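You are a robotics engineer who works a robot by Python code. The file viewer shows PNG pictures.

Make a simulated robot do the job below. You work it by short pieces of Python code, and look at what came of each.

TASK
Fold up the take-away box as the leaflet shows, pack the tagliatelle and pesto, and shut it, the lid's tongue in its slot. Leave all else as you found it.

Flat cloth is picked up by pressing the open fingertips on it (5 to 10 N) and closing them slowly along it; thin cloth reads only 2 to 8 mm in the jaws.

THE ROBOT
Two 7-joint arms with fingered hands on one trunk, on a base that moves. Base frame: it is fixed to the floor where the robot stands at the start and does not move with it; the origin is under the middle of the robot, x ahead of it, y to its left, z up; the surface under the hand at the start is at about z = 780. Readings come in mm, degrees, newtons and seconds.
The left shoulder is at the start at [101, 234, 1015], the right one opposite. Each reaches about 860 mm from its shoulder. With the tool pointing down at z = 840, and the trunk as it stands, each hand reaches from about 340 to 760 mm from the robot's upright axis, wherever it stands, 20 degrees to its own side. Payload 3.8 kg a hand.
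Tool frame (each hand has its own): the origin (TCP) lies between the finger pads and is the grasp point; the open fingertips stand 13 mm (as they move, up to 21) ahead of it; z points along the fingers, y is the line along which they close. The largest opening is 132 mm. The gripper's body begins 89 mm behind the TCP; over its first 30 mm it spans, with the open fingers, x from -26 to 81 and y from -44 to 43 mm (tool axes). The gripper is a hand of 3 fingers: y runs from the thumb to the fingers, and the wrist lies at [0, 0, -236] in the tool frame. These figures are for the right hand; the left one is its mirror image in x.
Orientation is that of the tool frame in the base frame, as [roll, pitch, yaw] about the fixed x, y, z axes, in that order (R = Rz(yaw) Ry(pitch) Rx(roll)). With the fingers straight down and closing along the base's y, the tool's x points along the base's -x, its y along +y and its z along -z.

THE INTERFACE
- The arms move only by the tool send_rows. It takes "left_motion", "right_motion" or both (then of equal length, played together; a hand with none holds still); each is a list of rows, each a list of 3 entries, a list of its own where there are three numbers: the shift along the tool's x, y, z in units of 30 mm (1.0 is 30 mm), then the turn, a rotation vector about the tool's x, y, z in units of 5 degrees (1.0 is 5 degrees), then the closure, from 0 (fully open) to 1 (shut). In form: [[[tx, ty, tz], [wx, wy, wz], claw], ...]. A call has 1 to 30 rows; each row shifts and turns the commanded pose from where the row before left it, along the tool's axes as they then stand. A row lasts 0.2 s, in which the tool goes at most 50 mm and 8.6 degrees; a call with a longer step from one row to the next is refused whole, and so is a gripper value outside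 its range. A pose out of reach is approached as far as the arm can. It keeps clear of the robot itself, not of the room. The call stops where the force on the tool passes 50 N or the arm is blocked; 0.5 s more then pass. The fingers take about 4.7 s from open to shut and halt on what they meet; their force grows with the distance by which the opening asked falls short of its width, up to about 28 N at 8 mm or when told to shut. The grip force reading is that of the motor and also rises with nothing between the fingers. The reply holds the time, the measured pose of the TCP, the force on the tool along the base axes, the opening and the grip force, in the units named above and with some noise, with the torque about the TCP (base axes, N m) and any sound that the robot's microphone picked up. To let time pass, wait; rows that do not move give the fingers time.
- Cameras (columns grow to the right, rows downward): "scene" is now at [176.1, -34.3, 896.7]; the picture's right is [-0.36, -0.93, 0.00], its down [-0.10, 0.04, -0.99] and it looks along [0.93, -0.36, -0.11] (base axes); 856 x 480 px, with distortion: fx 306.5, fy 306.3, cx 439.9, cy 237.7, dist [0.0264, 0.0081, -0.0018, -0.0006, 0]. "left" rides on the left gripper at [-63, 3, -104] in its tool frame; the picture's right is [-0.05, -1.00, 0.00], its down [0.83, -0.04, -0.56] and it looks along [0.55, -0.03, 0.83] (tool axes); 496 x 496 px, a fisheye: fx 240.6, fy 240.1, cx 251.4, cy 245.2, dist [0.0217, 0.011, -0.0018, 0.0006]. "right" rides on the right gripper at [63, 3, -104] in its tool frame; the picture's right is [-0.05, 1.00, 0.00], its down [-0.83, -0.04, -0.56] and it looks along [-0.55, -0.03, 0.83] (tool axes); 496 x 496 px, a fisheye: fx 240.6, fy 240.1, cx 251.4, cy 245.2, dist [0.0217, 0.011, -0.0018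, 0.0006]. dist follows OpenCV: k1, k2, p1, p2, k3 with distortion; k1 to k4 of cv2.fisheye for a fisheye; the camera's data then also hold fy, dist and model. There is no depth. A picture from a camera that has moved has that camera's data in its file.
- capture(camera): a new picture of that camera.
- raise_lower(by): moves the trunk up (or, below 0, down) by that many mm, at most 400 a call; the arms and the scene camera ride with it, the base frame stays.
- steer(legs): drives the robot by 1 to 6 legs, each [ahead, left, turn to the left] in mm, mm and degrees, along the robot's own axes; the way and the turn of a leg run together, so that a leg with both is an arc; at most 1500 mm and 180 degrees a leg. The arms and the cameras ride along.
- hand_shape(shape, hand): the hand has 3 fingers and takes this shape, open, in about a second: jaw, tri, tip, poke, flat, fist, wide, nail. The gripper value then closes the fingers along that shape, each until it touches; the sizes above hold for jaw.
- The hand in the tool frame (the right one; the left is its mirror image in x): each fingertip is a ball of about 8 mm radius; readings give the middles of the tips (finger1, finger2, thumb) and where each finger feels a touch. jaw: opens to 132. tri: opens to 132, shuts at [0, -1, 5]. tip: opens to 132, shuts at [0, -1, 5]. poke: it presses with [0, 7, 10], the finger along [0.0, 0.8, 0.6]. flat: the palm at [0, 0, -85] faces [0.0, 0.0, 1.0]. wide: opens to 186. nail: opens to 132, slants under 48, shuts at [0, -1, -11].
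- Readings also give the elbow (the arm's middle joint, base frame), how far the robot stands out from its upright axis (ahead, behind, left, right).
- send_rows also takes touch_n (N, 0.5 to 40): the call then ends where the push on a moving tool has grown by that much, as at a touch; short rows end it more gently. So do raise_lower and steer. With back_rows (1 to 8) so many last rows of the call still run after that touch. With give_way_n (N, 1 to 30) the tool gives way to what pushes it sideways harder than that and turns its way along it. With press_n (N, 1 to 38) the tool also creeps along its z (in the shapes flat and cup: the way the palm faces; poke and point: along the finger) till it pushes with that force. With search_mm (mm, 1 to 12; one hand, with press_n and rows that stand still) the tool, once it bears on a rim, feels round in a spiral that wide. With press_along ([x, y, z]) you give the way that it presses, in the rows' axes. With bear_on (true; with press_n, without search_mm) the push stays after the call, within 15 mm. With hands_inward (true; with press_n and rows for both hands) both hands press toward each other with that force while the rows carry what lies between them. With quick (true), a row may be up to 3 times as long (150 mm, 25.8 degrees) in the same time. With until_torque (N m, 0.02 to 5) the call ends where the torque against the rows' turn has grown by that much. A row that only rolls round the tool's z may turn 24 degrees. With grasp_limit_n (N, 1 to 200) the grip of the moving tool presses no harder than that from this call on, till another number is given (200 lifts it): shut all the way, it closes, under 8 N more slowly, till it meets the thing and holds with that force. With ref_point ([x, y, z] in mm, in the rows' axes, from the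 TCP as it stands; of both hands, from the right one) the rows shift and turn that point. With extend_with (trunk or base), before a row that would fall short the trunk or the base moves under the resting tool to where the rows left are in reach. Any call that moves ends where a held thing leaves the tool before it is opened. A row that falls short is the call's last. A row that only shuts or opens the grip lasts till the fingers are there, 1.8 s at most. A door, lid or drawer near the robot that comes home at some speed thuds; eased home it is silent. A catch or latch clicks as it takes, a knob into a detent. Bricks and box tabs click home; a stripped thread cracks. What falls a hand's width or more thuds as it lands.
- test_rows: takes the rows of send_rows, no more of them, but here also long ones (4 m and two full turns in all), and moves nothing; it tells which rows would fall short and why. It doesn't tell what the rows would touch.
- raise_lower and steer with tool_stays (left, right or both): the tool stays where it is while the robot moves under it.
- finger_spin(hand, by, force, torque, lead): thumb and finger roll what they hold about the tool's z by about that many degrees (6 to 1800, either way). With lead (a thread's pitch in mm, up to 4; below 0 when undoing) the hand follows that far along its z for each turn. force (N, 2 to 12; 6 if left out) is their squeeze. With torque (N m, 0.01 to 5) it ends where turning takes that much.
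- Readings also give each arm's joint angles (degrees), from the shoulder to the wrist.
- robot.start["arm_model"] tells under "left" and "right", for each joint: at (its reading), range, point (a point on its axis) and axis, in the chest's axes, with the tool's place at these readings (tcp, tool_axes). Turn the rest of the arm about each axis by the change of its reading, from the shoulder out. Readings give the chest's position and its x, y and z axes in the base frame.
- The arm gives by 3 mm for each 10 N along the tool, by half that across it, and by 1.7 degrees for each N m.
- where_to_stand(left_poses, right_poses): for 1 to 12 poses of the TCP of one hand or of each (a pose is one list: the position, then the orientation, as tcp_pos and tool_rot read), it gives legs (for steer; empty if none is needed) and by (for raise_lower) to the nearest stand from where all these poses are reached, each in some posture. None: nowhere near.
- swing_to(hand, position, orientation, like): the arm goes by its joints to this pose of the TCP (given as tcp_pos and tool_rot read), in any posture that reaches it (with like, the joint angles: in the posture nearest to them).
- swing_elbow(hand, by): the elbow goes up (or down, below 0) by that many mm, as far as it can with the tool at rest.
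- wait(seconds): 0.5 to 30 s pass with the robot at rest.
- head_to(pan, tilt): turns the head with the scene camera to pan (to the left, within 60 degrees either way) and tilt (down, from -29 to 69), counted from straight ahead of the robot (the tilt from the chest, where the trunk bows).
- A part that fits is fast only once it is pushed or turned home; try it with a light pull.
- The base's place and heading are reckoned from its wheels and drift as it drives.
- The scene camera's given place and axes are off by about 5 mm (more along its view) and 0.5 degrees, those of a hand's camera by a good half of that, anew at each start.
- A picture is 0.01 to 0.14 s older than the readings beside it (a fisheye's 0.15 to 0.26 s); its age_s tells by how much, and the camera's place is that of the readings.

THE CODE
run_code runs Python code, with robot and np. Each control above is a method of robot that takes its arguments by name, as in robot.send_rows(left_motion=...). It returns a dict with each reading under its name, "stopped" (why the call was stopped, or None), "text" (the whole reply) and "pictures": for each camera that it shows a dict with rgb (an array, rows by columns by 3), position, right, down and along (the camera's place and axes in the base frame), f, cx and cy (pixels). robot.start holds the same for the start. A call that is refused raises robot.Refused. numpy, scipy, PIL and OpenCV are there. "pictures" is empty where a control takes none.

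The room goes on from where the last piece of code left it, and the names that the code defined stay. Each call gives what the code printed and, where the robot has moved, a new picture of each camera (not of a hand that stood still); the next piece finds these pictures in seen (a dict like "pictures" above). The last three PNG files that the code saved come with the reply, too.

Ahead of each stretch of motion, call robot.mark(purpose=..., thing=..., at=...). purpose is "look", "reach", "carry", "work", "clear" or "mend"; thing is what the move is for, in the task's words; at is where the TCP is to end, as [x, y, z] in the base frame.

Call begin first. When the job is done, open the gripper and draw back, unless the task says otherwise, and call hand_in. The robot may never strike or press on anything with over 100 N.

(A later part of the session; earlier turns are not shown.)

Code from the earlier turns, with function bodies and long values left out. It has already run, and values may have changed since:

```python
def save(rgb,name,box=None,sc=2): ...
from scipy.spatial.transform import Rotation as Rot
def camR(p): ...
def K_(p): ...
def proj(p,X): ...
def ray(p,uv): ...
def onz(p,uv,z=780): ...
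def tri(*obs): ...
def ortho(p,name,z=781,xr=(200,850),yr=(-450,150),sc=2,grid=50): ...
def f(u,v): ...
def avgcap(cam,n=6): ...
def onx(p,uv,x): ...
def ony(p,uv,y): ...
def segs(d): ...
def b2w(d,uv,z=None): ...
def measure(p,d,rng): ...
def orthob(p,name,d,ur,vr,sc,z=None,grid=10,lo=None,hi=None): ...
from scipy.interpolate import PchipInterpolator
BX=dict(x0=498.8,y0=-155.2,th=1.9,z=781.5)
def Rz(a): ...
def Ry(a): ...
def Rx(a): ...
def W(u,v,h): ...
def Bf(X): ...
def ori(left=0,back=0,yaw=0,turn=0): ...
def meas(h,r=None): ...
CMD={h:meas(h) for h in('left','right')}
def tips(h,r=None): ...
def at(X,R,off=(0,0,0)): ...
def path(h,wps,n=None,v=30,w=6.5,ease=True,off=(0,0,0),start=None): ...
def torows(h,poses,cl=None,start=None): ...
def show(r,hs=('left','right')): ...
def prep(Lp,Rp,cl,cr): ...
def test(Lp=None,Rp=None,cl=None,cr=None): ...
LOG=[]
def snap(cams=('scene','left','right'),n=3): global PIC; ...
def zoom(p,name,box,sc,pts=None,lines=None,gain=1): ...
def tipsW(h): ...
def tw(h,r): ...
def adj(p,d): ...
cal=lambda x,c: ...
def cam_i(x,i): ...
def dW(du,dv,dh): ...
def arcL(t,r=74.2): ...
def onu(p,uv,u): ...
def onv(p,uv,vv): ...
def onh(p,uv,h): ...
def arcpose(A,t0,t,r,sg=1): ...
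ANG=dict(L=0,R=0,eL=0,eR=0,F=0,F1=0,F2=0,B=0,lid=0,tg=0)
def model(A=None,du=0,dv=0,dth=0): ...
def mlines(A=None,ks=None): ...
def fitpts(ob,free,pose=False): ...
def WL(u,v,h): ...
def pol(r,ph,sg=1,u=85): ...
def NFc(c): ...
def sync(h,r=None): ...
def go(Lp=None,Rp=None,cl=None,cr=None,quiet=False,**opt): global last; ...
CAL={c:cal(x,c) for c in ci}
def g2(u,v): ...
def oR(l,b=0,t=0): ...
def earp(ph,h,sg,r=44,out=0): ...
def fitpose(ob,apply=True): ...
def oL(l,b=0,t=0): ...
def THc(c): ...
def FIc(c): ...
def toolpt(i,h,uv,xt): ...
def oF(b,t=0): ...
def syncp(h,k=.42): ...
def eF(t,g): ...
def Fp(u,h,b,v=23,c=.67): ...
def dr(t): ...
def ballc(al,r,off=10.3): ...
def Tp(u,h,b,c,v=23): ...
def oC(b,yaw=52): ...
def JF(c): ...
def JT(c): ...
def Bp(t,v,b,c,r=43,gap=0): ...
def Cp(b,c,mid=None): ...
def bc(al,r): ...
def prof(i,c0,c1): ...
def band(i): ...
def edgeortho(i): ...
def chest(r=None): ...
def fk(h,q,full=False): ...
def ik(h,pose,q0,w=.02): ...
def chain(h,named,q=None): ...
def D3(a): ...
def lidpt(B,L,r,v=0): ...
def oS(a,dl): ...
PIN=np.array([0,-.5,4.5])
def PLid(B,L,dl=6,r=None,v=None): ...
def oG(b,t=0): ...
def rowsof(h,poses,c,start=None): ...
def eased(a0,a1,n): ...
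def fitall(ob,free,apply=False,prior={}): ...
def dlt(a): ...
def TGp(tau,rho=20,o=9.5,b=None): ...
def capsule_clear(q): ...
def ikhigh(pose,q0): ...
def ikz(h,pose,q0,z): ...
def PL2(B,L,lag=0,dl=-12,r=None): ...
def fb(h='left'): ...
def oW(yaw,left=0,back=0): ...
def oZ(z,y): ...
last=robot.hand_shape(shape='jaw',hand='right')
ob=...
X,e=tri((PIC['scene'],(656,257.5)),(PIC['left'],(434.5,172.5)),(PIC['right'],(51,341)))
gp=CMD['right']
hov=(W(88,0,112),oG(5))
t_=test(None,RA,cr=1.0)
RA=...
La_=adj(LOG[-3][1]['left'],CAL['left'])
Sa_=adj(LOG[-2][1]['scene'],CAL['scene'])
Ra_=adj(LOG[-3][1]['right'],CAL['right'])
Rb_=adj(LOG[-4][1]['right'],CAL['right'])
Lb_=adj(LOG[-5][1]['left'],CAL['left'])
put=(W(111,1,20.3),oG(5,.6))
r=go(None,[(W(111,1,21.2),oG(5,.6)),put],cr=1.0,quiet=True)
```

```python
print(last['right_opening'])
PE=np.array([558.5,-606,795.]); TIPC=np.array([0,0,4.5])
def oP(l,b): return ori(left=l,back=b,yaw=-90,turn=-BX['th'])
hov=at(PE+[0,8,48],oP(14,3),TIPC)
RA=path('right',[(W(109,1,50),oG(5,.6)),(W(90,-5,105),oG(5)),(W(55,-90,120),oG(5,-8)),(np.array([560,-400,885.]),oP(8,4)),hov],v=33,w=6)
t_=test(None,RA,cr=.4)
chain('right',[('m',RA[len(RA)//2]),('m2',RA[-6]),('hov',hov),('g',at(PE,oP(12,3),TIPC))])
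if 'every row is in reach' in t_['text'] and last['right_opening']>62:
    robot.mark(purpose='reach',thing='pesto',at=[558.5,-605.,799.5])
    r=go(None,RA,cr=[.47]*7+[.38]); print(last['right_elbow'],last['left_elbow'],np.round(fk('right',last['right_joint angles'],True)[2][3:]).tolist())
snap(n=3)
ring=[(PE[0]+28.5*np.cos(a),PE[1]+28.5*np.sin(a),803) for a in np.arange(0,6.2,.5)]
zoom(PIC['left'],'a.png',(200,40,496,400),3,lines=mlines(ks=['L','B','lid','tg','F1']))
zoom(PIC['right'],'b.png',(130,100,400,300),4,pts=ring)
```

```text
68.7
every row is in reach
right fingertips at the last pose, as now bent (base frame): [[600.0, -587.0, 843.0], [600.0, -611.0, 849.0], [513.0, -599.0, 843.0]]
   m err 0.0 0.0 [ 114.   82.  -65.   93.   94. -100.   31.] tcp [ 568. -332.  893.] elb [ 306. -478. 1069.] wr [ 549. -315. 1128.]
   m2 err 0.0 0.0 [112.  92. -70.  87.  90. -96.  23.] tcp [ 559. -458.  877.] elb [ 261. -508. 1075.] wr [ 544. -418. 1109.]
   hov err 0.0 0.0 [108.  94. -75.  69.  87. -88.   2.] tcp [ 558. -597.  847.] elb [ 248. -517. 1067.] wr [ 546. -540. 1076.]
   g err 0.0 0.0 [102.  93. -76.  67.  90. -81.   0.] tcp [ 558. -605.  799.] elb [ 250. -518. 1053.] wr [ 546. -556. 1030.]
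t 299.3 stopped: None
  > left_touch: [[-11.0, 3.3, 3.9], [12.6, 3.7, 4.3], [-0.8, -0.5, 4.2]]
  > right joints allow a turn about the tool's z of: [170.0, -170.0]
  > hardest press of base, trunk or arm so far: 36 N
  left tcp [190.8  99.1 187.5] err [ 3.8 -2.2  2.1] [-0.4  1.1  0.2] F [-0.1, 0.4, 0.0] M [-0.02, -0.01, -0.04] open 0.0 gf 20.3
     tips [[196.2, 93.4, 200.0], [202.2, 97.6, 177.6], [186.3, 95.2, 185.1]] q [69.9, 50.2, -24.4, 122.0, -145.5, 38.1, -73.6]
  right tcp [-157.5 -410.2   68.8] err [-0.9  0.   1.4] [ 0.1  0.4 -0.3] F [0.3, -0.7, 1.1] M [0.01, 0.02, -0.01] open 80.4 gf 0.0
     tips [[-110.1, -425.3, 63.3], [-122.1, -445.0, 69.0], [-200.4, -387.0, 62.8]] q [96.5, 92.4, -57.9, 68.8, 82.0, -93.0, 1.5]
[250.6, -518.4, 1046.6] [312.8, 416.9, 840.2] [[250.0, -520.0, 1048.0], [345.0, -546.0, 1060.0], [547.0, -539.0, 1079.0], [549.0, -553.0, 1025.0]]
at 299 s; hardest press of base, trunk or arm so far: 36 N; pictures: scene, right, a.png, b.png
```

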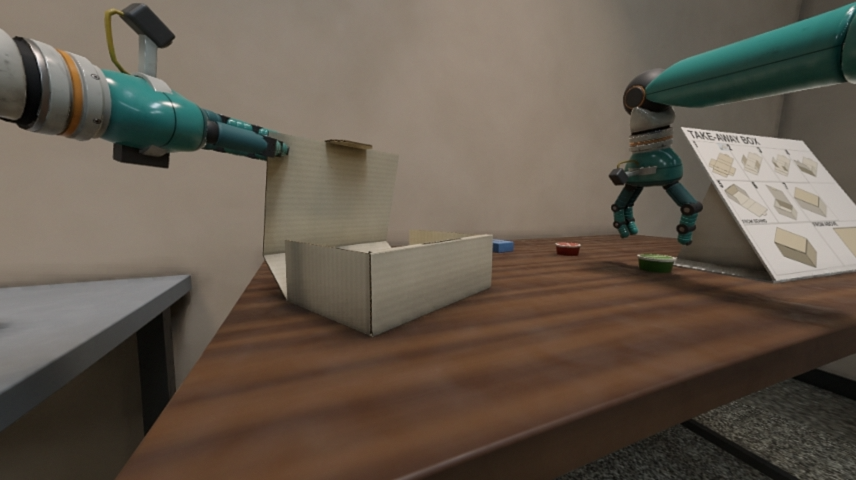

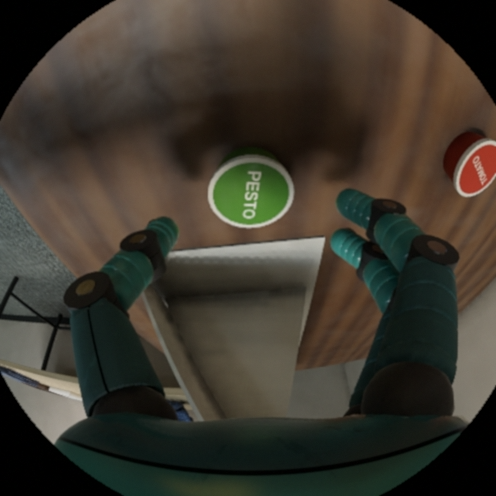

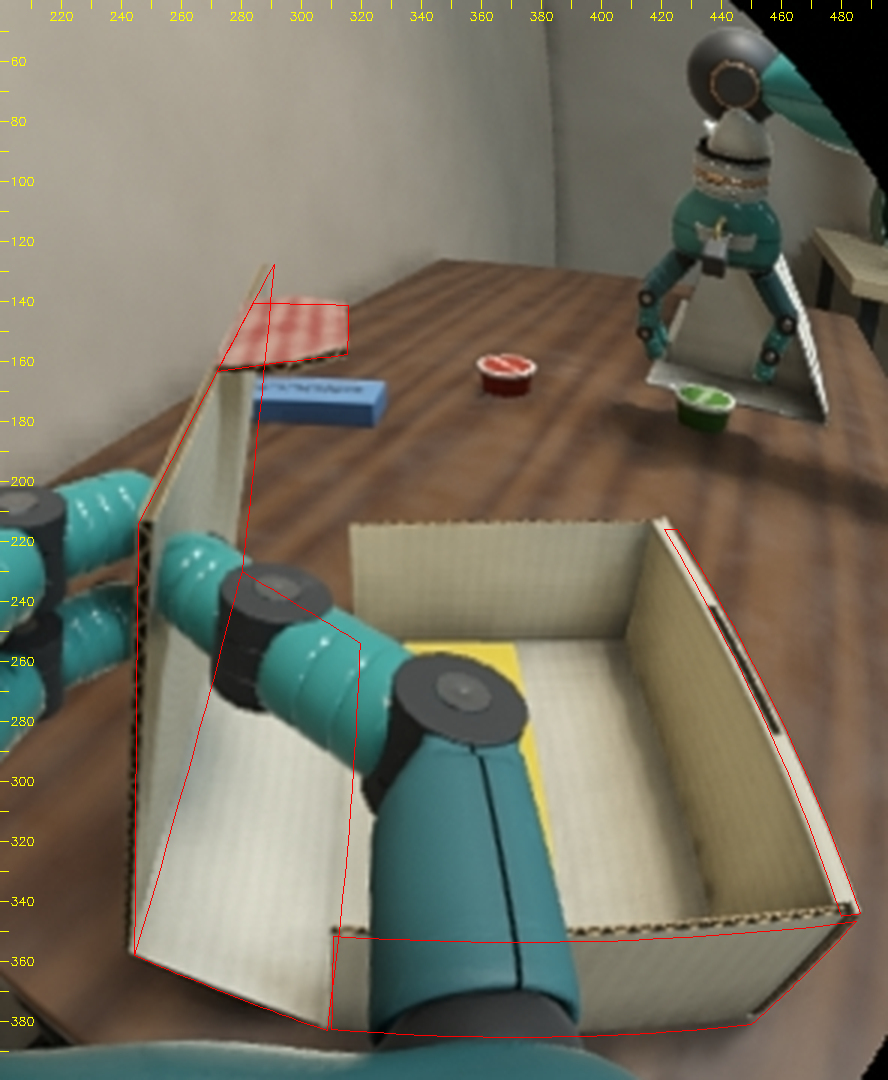

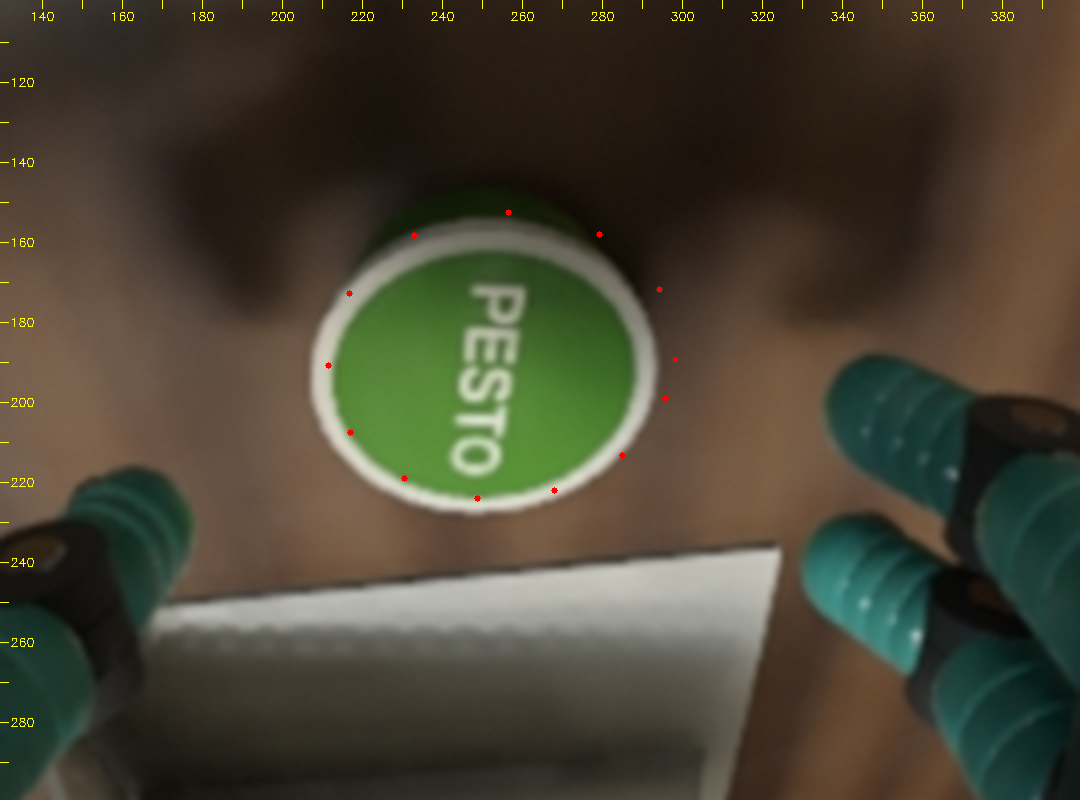

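```python
pp=np.array([onz(PIC['right'],uv,803) for uv in [(207.3,194),(293.5,193),(251,157.5),(249,227.7)]]); print(pp.round(1))
PE=np.array([(pp[0,0]+pp[1,0])/2,(pp[2,1]+pp[3,1])/2,793.2]); print(PE)
gp=at(PE,oP(12,2),TIPC)
RA=path('right',[at(PE+[0,1,20],oP(12.5,2),TIPC),gp],n=6,off=TIPC)
r=go(None,RA+[gp]*2,cr=[.38]*4+[.42,.48,1.0],grasp_limit_n=12)
for k in range(3):
    if r['right_gripper_force']<9: r=go(None,[gp]*2,cr=1.0,quiet=True)
print(r['right_opening'],r['right_gripper_force'],r.get('right_touch'))
def oP2(b,l=-2): return ori(back=b,left=l,turn=.8)
hov=at(W(50,2,105),oP2(9),TIPC)
RA=path('right',[at(PE+[0,8,45],oP(12,2),TIPC),(np.array([552,-520,880.]),Rz(20)@oP(12,2)),(np.array([545,-330,895.]),Rz(75)@oP(11,2)),hov],v=30,w=7)
t_=test(None,RA,cr=1.0)
if 'every row is in reach' in t_['text'] and r['right_gripper_force']>8 and r['right_opening']>35:
    robot.mark(purpose='carry',thing='pesto',at=W(48,2,21).round(1).tolist())
    r=go(None,RA+[hov]*2,cr=1.0); print(last['right_elbow'],last['left_elbow'])
snap(n=3)
zoom(PIC['left'],'a.png',(200,40,496,400),3,lines=mlines(ks=['L','B','lid','tg','F1']))
zoom(PIC['right'],'b.png',(0,0,496,420),2.2,lines=mlines(ks=['floor','F1']))
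```

```text
[[ 527.1 -604.   803. ]
 [ 583.8 -608.7  803. ]
 [ 557.1 -580.5  803. ]
 [ 552.3 -637.5  803. ]]
[ 555.5  -608.97  793.2 ]
t 302.6 stopped: None
  > left_mean force: [0.26, 0.6, 0.02]
  > left_touch: [[-10.3, 2.4, 3.5], [12.4, 3.8, 3.3], [0.4, -0.6, 3.9]]
  > right_mean force: [-0.19, -0.22, -0.12]
  > right_touch: [[9.4, 26.5, 3.8], [-9.9, 23.5, 1.9], [0.1, -25.3, 1.9]]
  > right joints allow a turn about the tool's z of: [170.0, -170.0]
  > hardest press of base, trunk or arm so far: 36 N
  left tcp [190.8  99.1 187.5] err [ 3.8 -2.2  2.1] [-0.3  1.1  0.1] F [-0.4, 0.2, -0.3] M [0.0, -0.01, -0.06] open 0.0 gf 20.1
     tips [[196.2, 93.4, 200.0], [202.2, 97.6, 177.7], [186.3, 95.2, 185.1]] q [70.0, 50.2, -24.4, 122.0, -145.4, 38.1, -73.6]
  right tcp [-166.7 -418.6   18.8] err [-2.  -0.1  1.2] [-0.   0.  -0.1] F [0.4, 0.2, 0.9] M [0.0, 0.0, 0.04] open 44.6 gf 11.8
     tips [[-134.7, -424.9, 12.4], [-147.9, -443.7, 17.2], [-194.0, -404.3, 13.7]] q [92.7, 91.9, -62.1, 66.2, 86.0, -85.6, -0.7]
44.6 11.8 [[9.4, 26.5, 3.8], [-9.9, 23.5, 1.9], [0.1, -25.3, 1.9]]
every row is in reach
right fingertips at the last pose, as now bent (base frame): [[509.0, -116.0, 885.0], [531.0, -106.0, 889.0], [551.0, -164.0, 886.0]]
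t 307.3 stopped: None
  > left_mean force: [-0.25, 0.26, -0.67]
  > left_touch: [[-10.7, 2.0, 3.8], [12.3, 2.7, 3.1], [0.3, -0.3, 4.1]]
  > right_mean force: [-0.04, 0.29, -0.84]
  > right_touch: [[10.1, 26.1, 4.2], [-10.5, 23.6, 3.1], [0.3, -24.3, 1.9]]
  > right joints allow a turn about the tool's z of: [220.0, -110.0]
  > hardest press of base, trunk or arm so far: 36 N
  left tcp [190.7  99.1 187.5] err [ 3.7 -2.3  2.1] [-0.3  1.1  0.1] F [-0.7, 0.7, -0.9] M [0.0, -0.01, -0.04] open 0.0 gf 20.1
     tips [[196.1, 93.4, 200.0], [202.1, 97.6, 177.7], [186.1, 95.2, 185.1]] q [70.0, 50.2, -24.4, 122.0, -145.4, 38.1, -73.6]
  right tcp [ 50.4   1.  109. ] err [ 1.1 -0.8 -0.4] [-0.3  0.1 -0.4] F [0.3, 0.3, -0.6] M [-0.01, 0.0, 0.01] open 44.5 gf 12.1
     tips [[39.4, 31.8, 103.0], [62.5, 30.0, 106.7], [51.6, -29.8, 103.9]] q [112.4, 64.4, -54.8, 104.2, 93.9, -97.7, -53.7]
[371.1, -412.6, 1037.9] [312.0, 419.1, 838.0]
at 307 s; hardest press of base, trunk or arm so far: 36 N; pictures: scene, right, a.png, b.png
```

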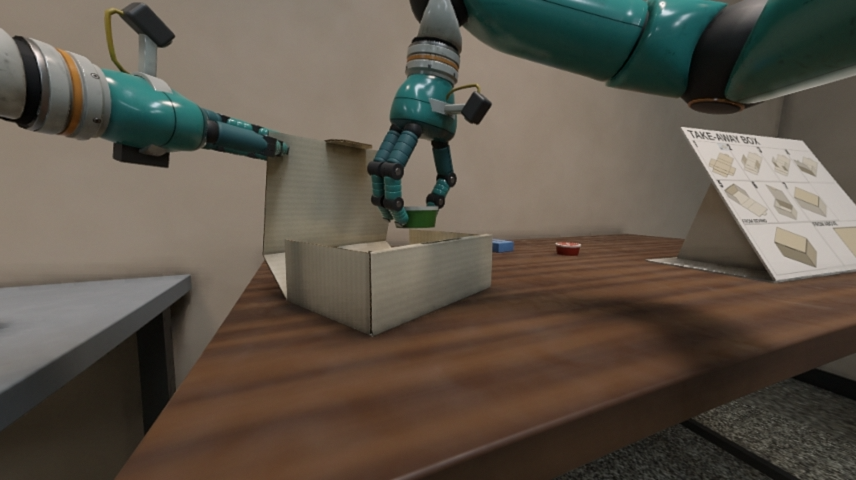

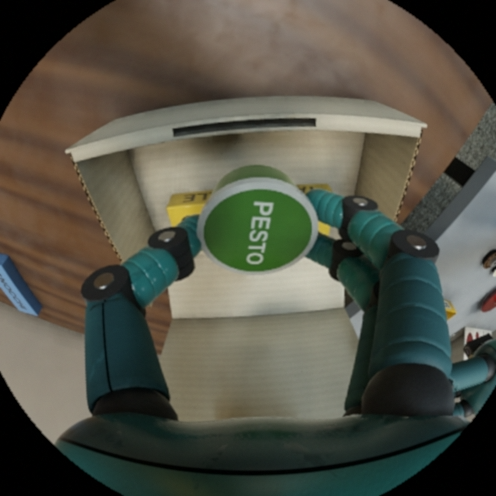

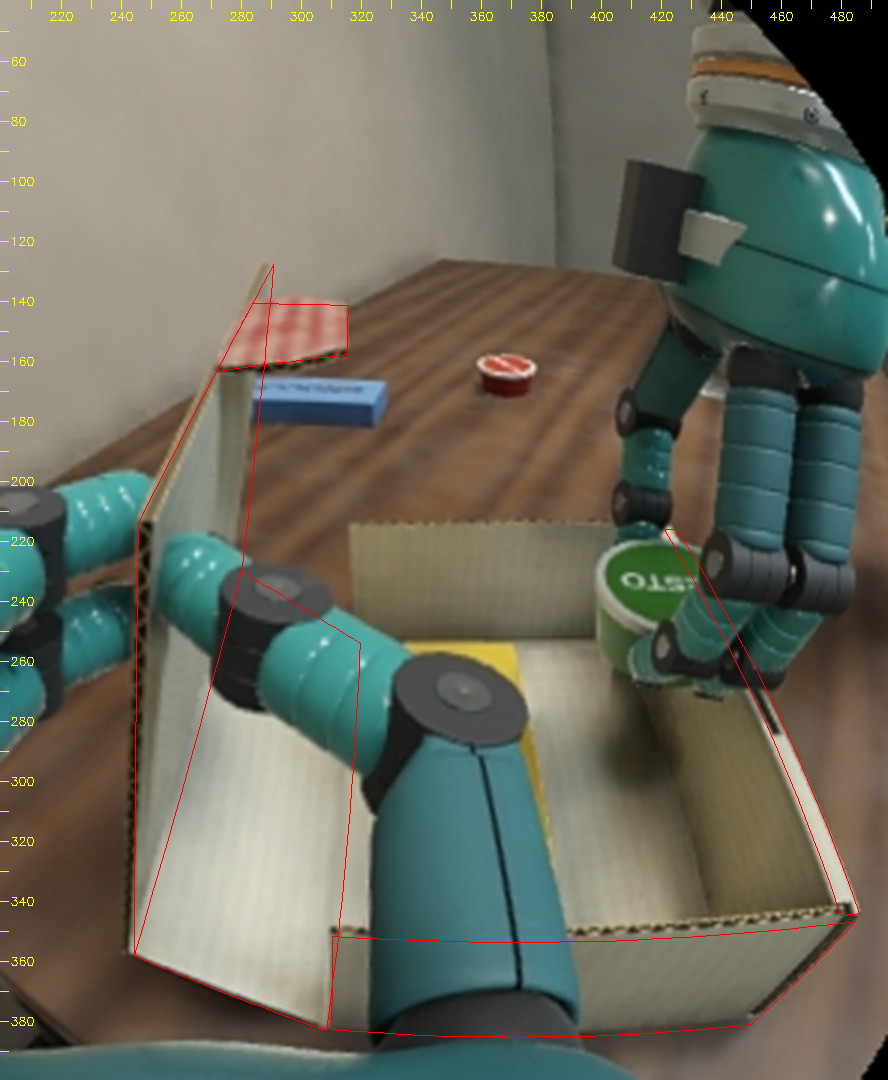

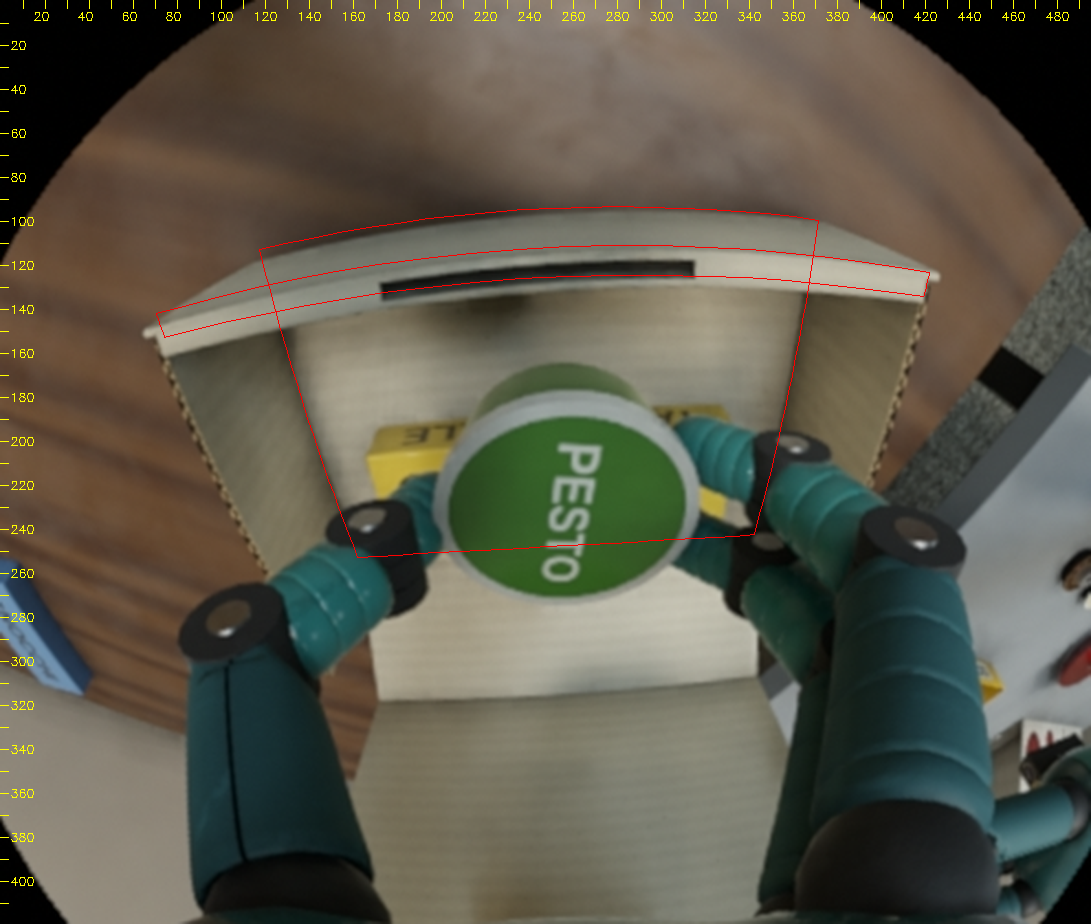

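```python
print([onz(PIC['right'],uv,745).round(0).tolist() for uv in [(450,312),(484,305),(487,258),(466,335)]], onh(PIC['right'],(168,205),26.4).round(0),onh(PIC['right'],(330,184),2.4).round(0))
put=at(W(49,2,15.6),oP2(9),TIPC)
RA=path('right',[at(W(49,2,22),oP2(9),TIPC)],n=6,off=TIPC)+[at(W(49,2,18),oP2(9),TIPC),put,put]
r=go(None,RA,cr=1.0,quiet=True); print(r['stopped'],r['right_force'],tips('right').round(1).tolist())
if not r['stopped'] and tips('right')[2][2]<19.5:
    robot.mark(purpose='clear',thing='pesto',at=W(45,5,105).round(1).tolist())
    r=go(None,[put]*2,cr=.45,quiet=True); print(r['right_opening'])
    RA=path('right',[(W(48,2,55),oP2(9)),(W(42,6,100),oP2(10,0)),(W(10,15,108),ori(back=13,turn=2))],v=25)
    r=go(None,RA,cr=[.45,.45,.45,.2])
snap(n=3)
zoom(PIC['left'],'a.png',(200,100,496,400),4,lines=mlines(ks=['L','B','lid','tg','F1']))
zoom(PIC['right'],'b.png',(0,40,496,420),2.6,lines=mlines(ks=['floor','F1']))
zoom(PIC['scene'],'c.png',(240,110,520,350),5,gain=1.2,lines=mlines(ks=['F','L','R','B','lid','tg']))
```

```text
[[649.0, 559.0, 745.0], [574.0, 730.0, 745.0], [472.0, 421.0, 745.0], [731.0, 964.0, 745.0]] [ 83. -72.  26.] [84. 78.  2.]
None [0.0, 0.3, 0.1] [[37.4, 31.4, 15.5], [60.5, 29.8, 19.2], [50.3, -30.1, 16.2]]
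71.8
t 312.5 stopped: None
  > left_touch: [[-10.9, 1.8, 3.6], [12.5, 2.2, 4.3], [0.3, -1.2, 4.1]]
  > right joints allow a turn about the tool's z of: [220.0, -120.0]
  > hardest press of base, trunk or arm so far: 36 N
  left tcp [190.9  99.  187.3] err [ 3.9 -2.3  1.9] [-0.3  1.   0.2] F [-1.1, 0.6, 0.0] M [-0.02, 0.02, -0.05] open 0.0 gf 19.7
     tips [[196.3, 93.4, 199.8], [202.3, 97.6, 177.5], [186.3, 95.1, 184.9]] q [69.2, 49.9, -24.7, 121.7, -145.8, 37.4, -73.8]
  right tcp [  9.   14.  109.9] err [-1.  -1.   1.9] [-0.3  0.3 -0.2] F [1.0, 0.6, -0.4] M [0.02, -0.01, 0.01] open 103.8 gf 0.0
     tips [[-2.9, 74.6, 101.1], [20.4, 73.9, 108.3], [11.8, -46.7, 106.5]] q [109.1, 70.8, -52.5, 118.3, 93.3, -94.5, -47.8]
at 312 s; hardest press of base, trunk or arm so far: 36 N; pictures: scene, right, a.png, b.png, c.png
```

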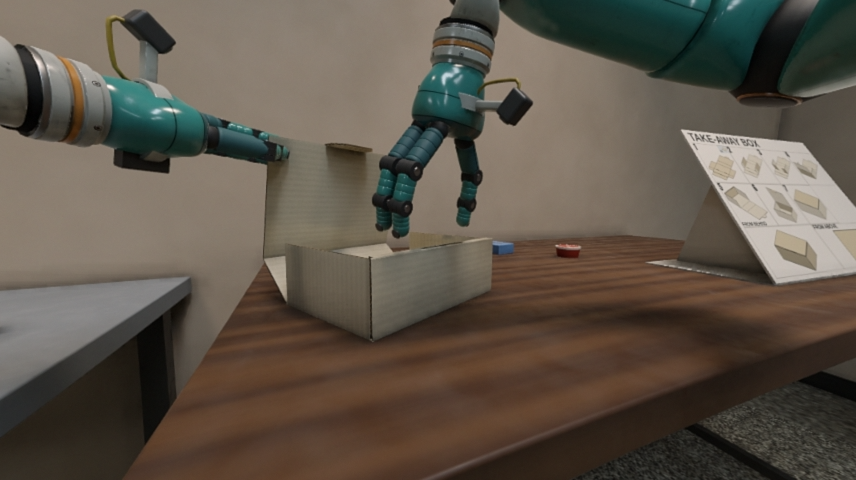

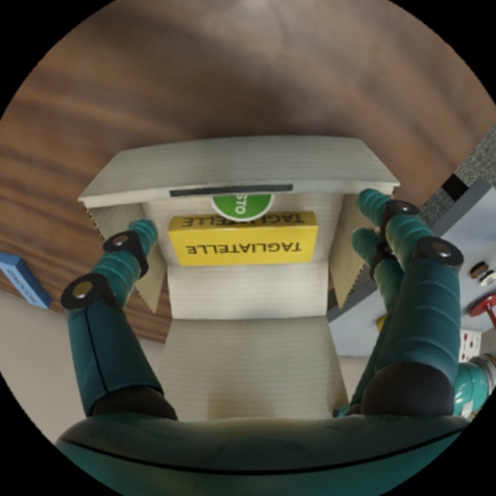

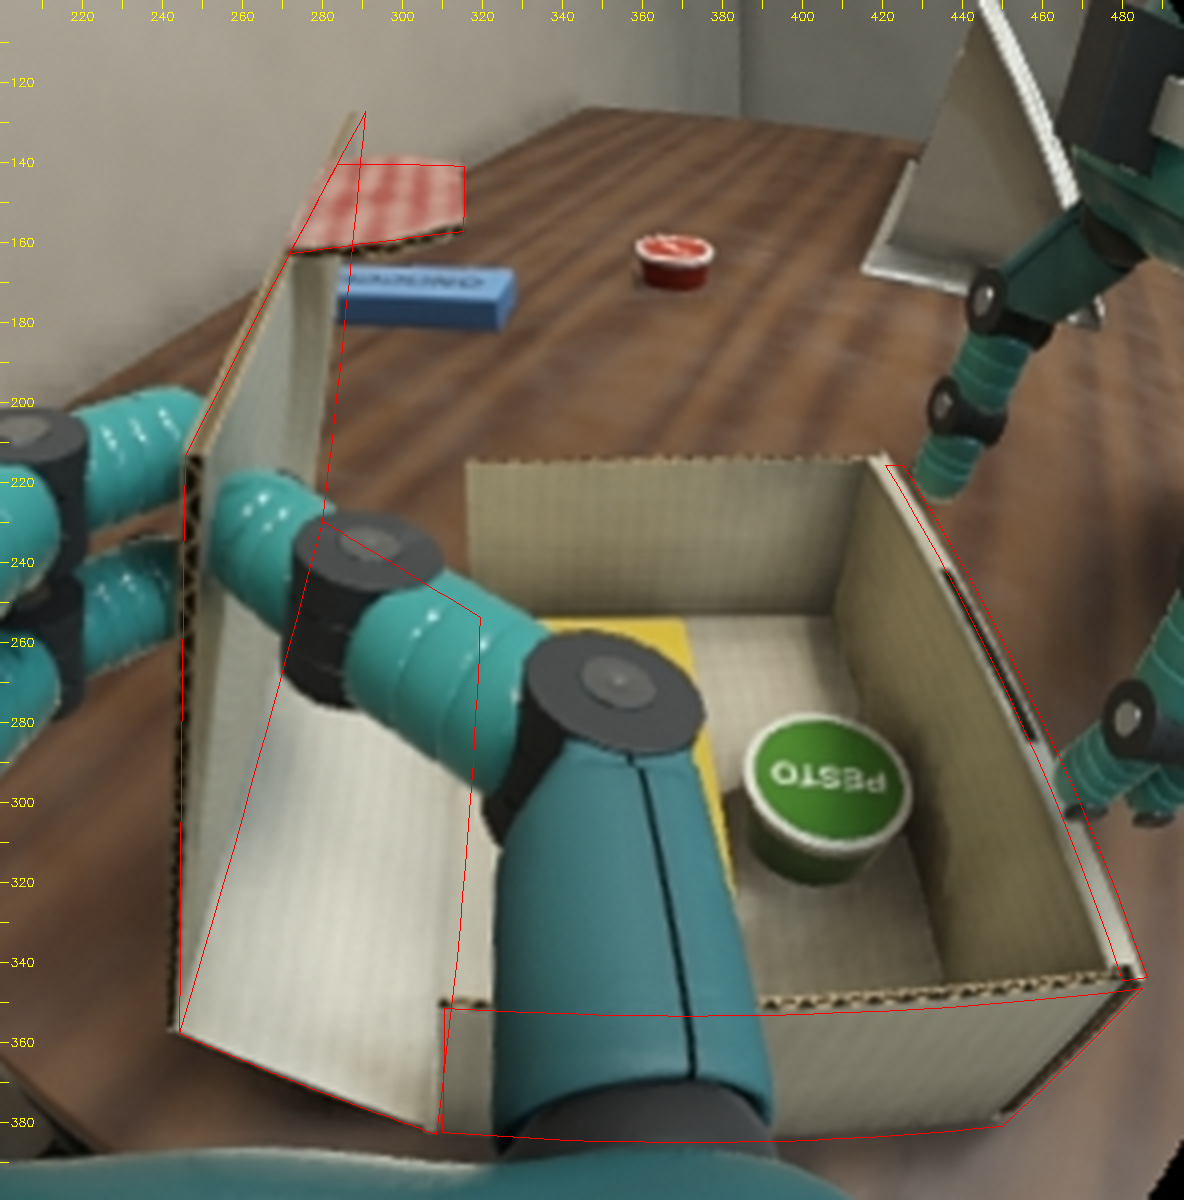

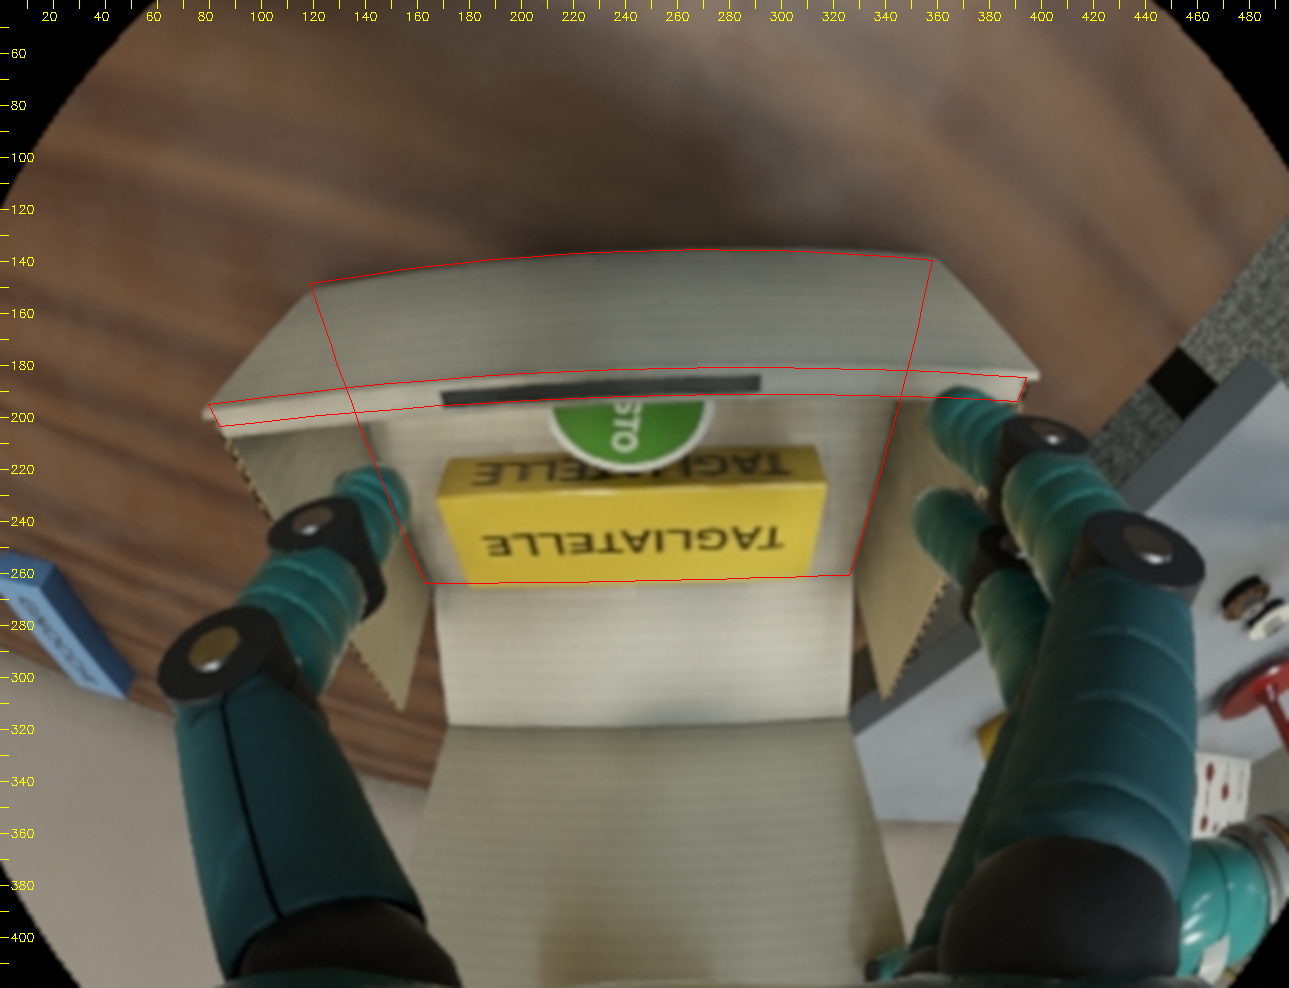

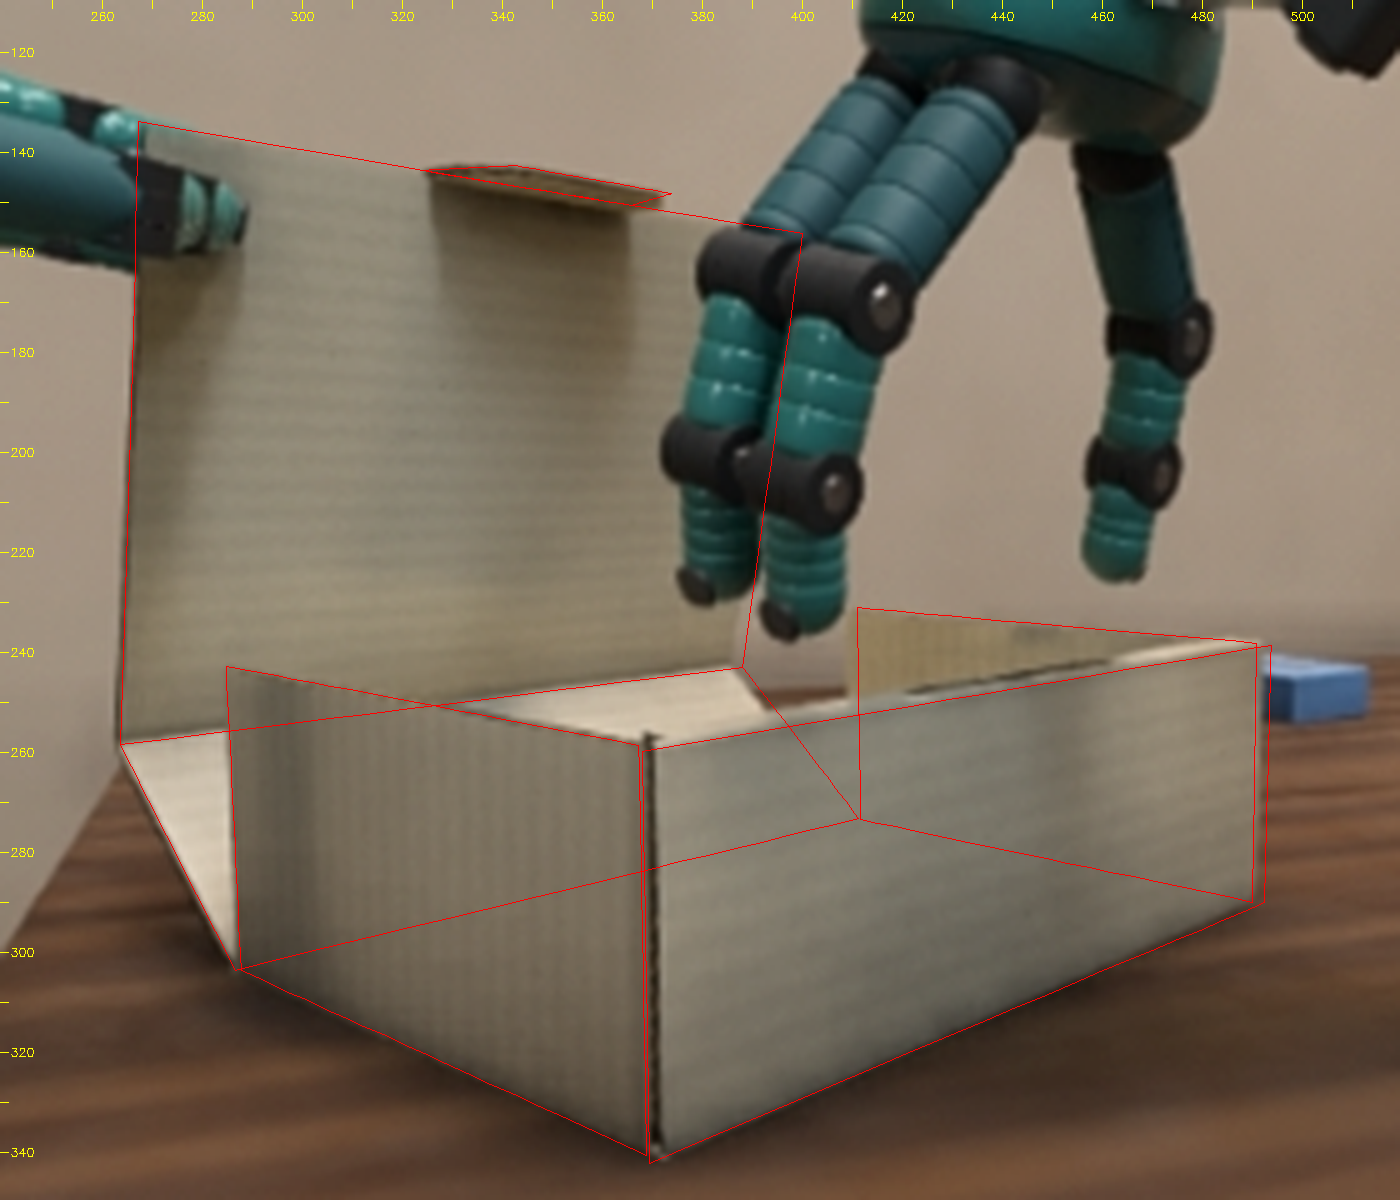

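```python
ob=[('scene',(0,108.4,.5),(371,341)),('scene',(0.8,108.4,76.8),(370.5,257)),('scene',(-.5,-108.4,.8),(490.5,290.5)),('scene',(.8,-108.4,76.8),(492,238)),
('scene',(160,105.5,76.5),(285,243)),('scene',(160,-105,76.5),(408.5,231)),('scene',(160,107.5,2),(286.5,303)),('scene',('H',0,106.8),(263,258)),('scene',('E',0,106.8),(267.5,134)),('scene',('E',0,34),(324,143.5)),
('left',('H',0,106.8),(242.5,357)),('left',('E',0,106.8),(248,213)),('left',('E',0,-106.8),(288,127)),('left',(0,108.4,1),(449.5,380)),('left',(0.8,108.4,76.8),(486,343)),('left',(0.8,-108.4,76.8),(421.5,212.5)),('left',(160,-105.5,76.5),(316,214.5)),('left',(160,105.5,76.5),(309.5,350)),('left',('T',0,22),(315,156)),('left',('E',0,34),(271.5,162)),
('right',(0.8,108.4,76.8),(399,184.5)),('right',(0.8,-108.4,76.8),(77,200)),('right',(-1,108.4,1),(360,139)),('right',(-1,-108.4,1),(119,150.5)),('right',(160,105.5,76.5),(340,309)),('right',(160,-105.5,76.5),(154,313)),('right',('H',0,106.8),(327,315)),('right',('H',0,-106.8),(172,318))]
s=fitall(ob,['du','dv','dth','B','L','T'],apply=True)
print([onh(PIC['right'],uv,77.2).round(1).tolist() for uv in [(169.5,190.5),(170,196),(292,184),(292,190),(231,186),(231,192)]])
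print([onz(PIC['right'],uv,745).round(0).tolist() for uv in [(479,270),(488,278),(482,307)]])
pm,Rm=meas('left'); Q=Bf(pm+Rm@PIN); QC=Bf(CMD['left'][0]+CMD['left'][1]@PIN); print('pinch',Q,QC,np.linalg.norm((Q-lidpt(s['B'],s['L'],0))[[0,2]]))
aN=s['B']+s['L']; print('rel',np.degrees(Rot.from_matrix(oS(aN,0).T@CMD['left'][1]).as_rotvec()).round(1))
FF=np.array([-12,61.1,5.])
prop=at(W(-9,86,56),ori(back=17,turn=4),FF); print('thumb',Bf(prop[0]+prop[1]@JT(.2)))
RA=path('right',[at(W(-12,82,98),ori(back=16,turn=4),FF),at(W(-17,86,72),ori(back=17,turn=4),FF),at(W(-14,86,58),ori(back=17,turn=4),FF),prop],off=FF,v=14)
RP=140.5; VP=95.5; DL=dW(-3.2,1.5,-2.5)
key=np.array([(s['B'],s['L'],0,15),(55,71,3,0),(72,76,5,-15),(80,82,5,-25)],float)
sK=np.r_[0,np.cumsum(np.linalg.norm(np.diff([lidpt(k[0],k[1],RP) for k in key],axis=0),axis=1))]; fK=PchipInterpolator(sK,key); print(sK)
LA=[PL2(*fK(x)) for x in eased(0,sK[-1],18)]
print(Bf(LA[0][0]+LA[0][1]@PIN),np.degrees(Rot.from_matrix(CMD['left'][1].T@LA[0][1]).as_rotvec()))
test([CMD['left']]*len(RA)+LA+[PL2(84,86,5,-27),PL2(89,84,5,-28)],RA,cl=1.0)
chain('left',[(str(i),LA[i]) for i in (3,6,9,12,15,17)]+[('end',PL2(89,84,5,-28))]); chain('right',[('prop',prop)])
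```

```text
{'du': 2.0, 'dv': -1.7, 'dth': 0.9, 'B': 39.1, 'L': 63.8, 'T': 79.1} [-0.1  1.4 -1.7  1.4  0.5 -0.7 -0.5 -0.4  0.4 -0.2  0.8  0.   0.1  0.6 -0.4  0.1 -0.5 -0.7 -0.4 -0.3  1.8  1.8 -0.4  0.3  0.8  0.5  2.6  0.9  0.9  3.1 -0.   0.8  1.8  1.   2.2  1.1  0.1 -0.   0.2
  0.6 -1.   2.5 -1.4  2.1 -1.9 -0.4 -2.   1.2 -0.4  1.9 -2.3  1.9 -2.1  1.2 -1.   1.7]
{'x0': 495.0474257361423, 'y0': -163.21486357727466, 'th': 30.433557257619515, 'z': 782.4}
[[0.2, -34.5, 77.2], [4.2, -35.2, 77.2], [0.0, 37.7, 77.2], [4.2, 38.0, 77.2], [0.1, 2.7, 77.2], [4.2, 2.3, 77.2]]
[[463.0, 434.0, 745.0], [459.0, 525.0, 745.0], [540.0, 754.0, 745.0]]
pinch [191.18  93.16 186.98] [187.33  95.5  185.15] 140.06281837450987
rel [-12.9   5.3   1.7]
thumb [-12.17 -37.42  53.45]
[  0.    67.52 131.6  169.46]
[184.32  97.   185.18] [-1.24 -5.33 -1.17]
every row is in reach
left fingertips at the last pose, as now bent (base frame): [[460.0, -79.0, 888.0], [480.0, -66.0, 884.0], [463.0, -67.0, 875.0]]
right fingertips at the last pose, as now bent (base frame): [[425.0, -108.0, 830.0], [444.0, -95.0, 838.0], [503.0, -202.0, 835.0]]
   3 err 0.0 0.0 [  66.   52.  -28.  123. -146.   25.  -83.] tcp [577.   3. 964.] elb [296. 430. 838.] wr [433. 190. 951.]
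   6 err 0.0 0.0 [  71.   59.  -35.  124. -140.   20.  -91.] tcp [552. -12. 958.] elb [303. 449. 874.] wr [430. 190. 956.]
   9 err 0.0 0.0 [  78.   65.  -44.  126. -135.   18.  -99.] tcp [527. -27. 947.] elb [314. 459. 915.] wr [424. 185. 964.]
   12 err 0.0 0.0 [  87.   68.  -53.  127. -129.   18. -109.] tcp [504. -41. 932.] elb [326. 459. 952.] wr [418. 175. 975.]
   15 err 0.0 0.0 [  96.   68.  -61.  129. -124.   24. -119.] tcp [485. -52. 911.] elb [340. 449. 980.] wr [409. 158. 988.]
   17 err 0.0 0.0 [  99.   67.  -63.  130. -124.   28. -122.] tcp [479. -56. 901.] elb [347. 442. 988.] wr [404. 149. 993.]
   end err 0.0 0.0 [  98.   63.  -64.  133. -134.   39. -122.] tcp [463. -65. 876.] elb [359. 425. 976.] wr [377. 126. 985.]
   prop err 0.0 0.0 [101.  76. -54. 129.  86. -85. -47.] tcp [ 468. -151.  837.] elb [ 320. -473. 1024.] wr [ 411. -190. 1063.]
at 312 s; hardest press of base, trunk or arm so far: 36 N; pictures: scene
```

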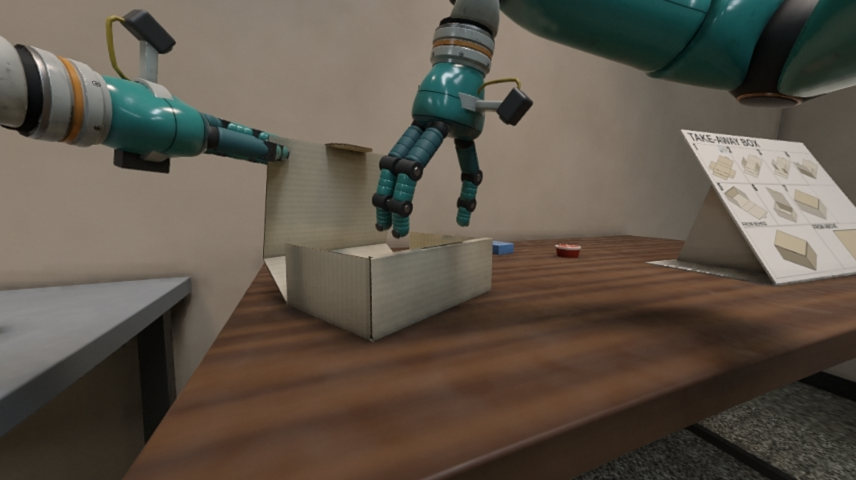

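```python
VP=94; RP=140.2
def PL3(B,L,lag=0,dl=-25,tw=5): return at(WL(*lidpt(B,L,RP,VP)),oS(B+L-lag,dl)@Ry(tw),PIN)
prop=at(W(-10,86,56),ori(back=17,turn=4),FF)
RA=path('right',[at(W(-12,82,98),ori(back=16,turn=4),FF),at(W(-17,86,72),ori(back=17,turn=4),FF),at(W(-14,86,58),ori(back=17,turn=4),FF),prop],off=FF,v=14)
key=np.array([(s['B'],s['L'],-1,13.5),(55,71,2,0),(72,76,3,-15),(80,82,3,-25)],float)
sK=np.r_[0,np.cumsum(np.linalg.norm(np.diff([lidpt(k[0],k[1],RP) for k in key],axis=0),axis=1))]; fK=PchipInterpolator(sK,key)
LA=[PL3(*fK(x)) for x in eased(0,sK[-1],18)]
d0=np.degrees(Rot.from_matrix(CMD['left'][1].T@LA[0][1]).as_rotvec()); print(d0,len(RA))
LP=[CMD['left']]*(len(RA)-2)+LA
t_=test(LP,RA,cl=1.0)
if 'every row is in reach' in t_['text'] and np.abs(d0).max()<4:
    robot.mark(purpose='work',thing='lid of the take-away box: shut it',at=PL3(89,84,3,-28)[0].round(1).tolist())
    r=go(LP+[LA[-1]]*2,RA,cl=1.0); print(last['left_elbow'],capsule_clear(last['left_joint angles']),last['right_elbow'],fb(),fb('right'))
    ANG.update(B=80,lid=82)
snap(n=4)
zoom(PIC['left'],'a.png',(150,80,450,400),4,lines=mlines(ks=['L','B','lid','tg','F1']))
zoom(PIC['right'],'b.png',(0,120,496,430),2.8,lines=mlines(ks=['F1','tg']))
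zoom(PIC['scene'],'c.png',(240,110,560,350),4.5,gain=1.2,lines=mlines(ks=['F','L','R','B','lid','tg']))
```

```text
[ 0.09 -0.56 -0.16] 7
every row is in reach
left fingertips at the last pose, as now bent (base frame): [[478.0, -70.0, 914.0], [497.0, -57.0, 907.0], [479.0, -59.0, 900.0]]
right fingertips at the last pose, as now bent (base frame): [[425.0, -109.0, 830.0], [443.0, -96.0, 837.0], [502.0, -202.0, 835.0]]
t 317.6 stopped: None
  > left_mean force: [0.92, 0.63, 0.17]
  > left_touch: [[-8.9, -0.5, 8.6], [13.7, 1.2, 8.7], [0.0, -7.7, 1.0]]
  > right_mean force: [-0.52, -0.24, -0.24]
  > right_touch: [-, [-18.7, 60.1, 6.2], -]
  > left joints allow a turn about the tool's z of: [100.0, -360.0]
  > right joints allow a turn about the tool's z of: [220.0, -120.0]
  > hardest press of base, trunk or arm so far: 36 N
  left tcp [ 42.4  97.1 126.2] err [ 2.3 -2.2  4.9] [-0.3  0.7  0.1] F [1.0, 1.2, -0.3] M [-0.11, -0.13, 0.08] open 0.0 gf 19.8
     tips [[31.7, 90.1, 131.9], [54.7, 93.5, 124.2], [38.2, 97.3, 113.8]] q [97.4, 64.2, -58.9, 132.3, -130.2, 39.4, -116.2]
  right tcp [-20.4  23.8  59.9] err [-1.7 -0.3  2.6] [-0.2  0.7 -0. ] F [-0.1, 0.3, 0.5] M [0.01, 0.02, 0.03] open 104.0 gf 0.2
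     tips [[-34.0, 84.1, 50.9], [-11.4, 85.4, 59.0], [-15.3, -37.7, 55.6]] q [99.8, 75.9, -51.9, 129.2, 86.6, -85.7, -47.1]
[353.8, 430.6, 978.1] 158.51868238135222 [319.3, -472.4, 1021.6] (array([1.1, 0.1, 0.2]), array([-0.16, -0.06,  0.08])) (array([-0.6,  0.1, -0.2]), array([0.02, 0.01, 0.03]))
at 318 s; hardest press of base, trunk or arm so far: 36 N; pictures: scene, right, left, a.png, b.png, c.png
```

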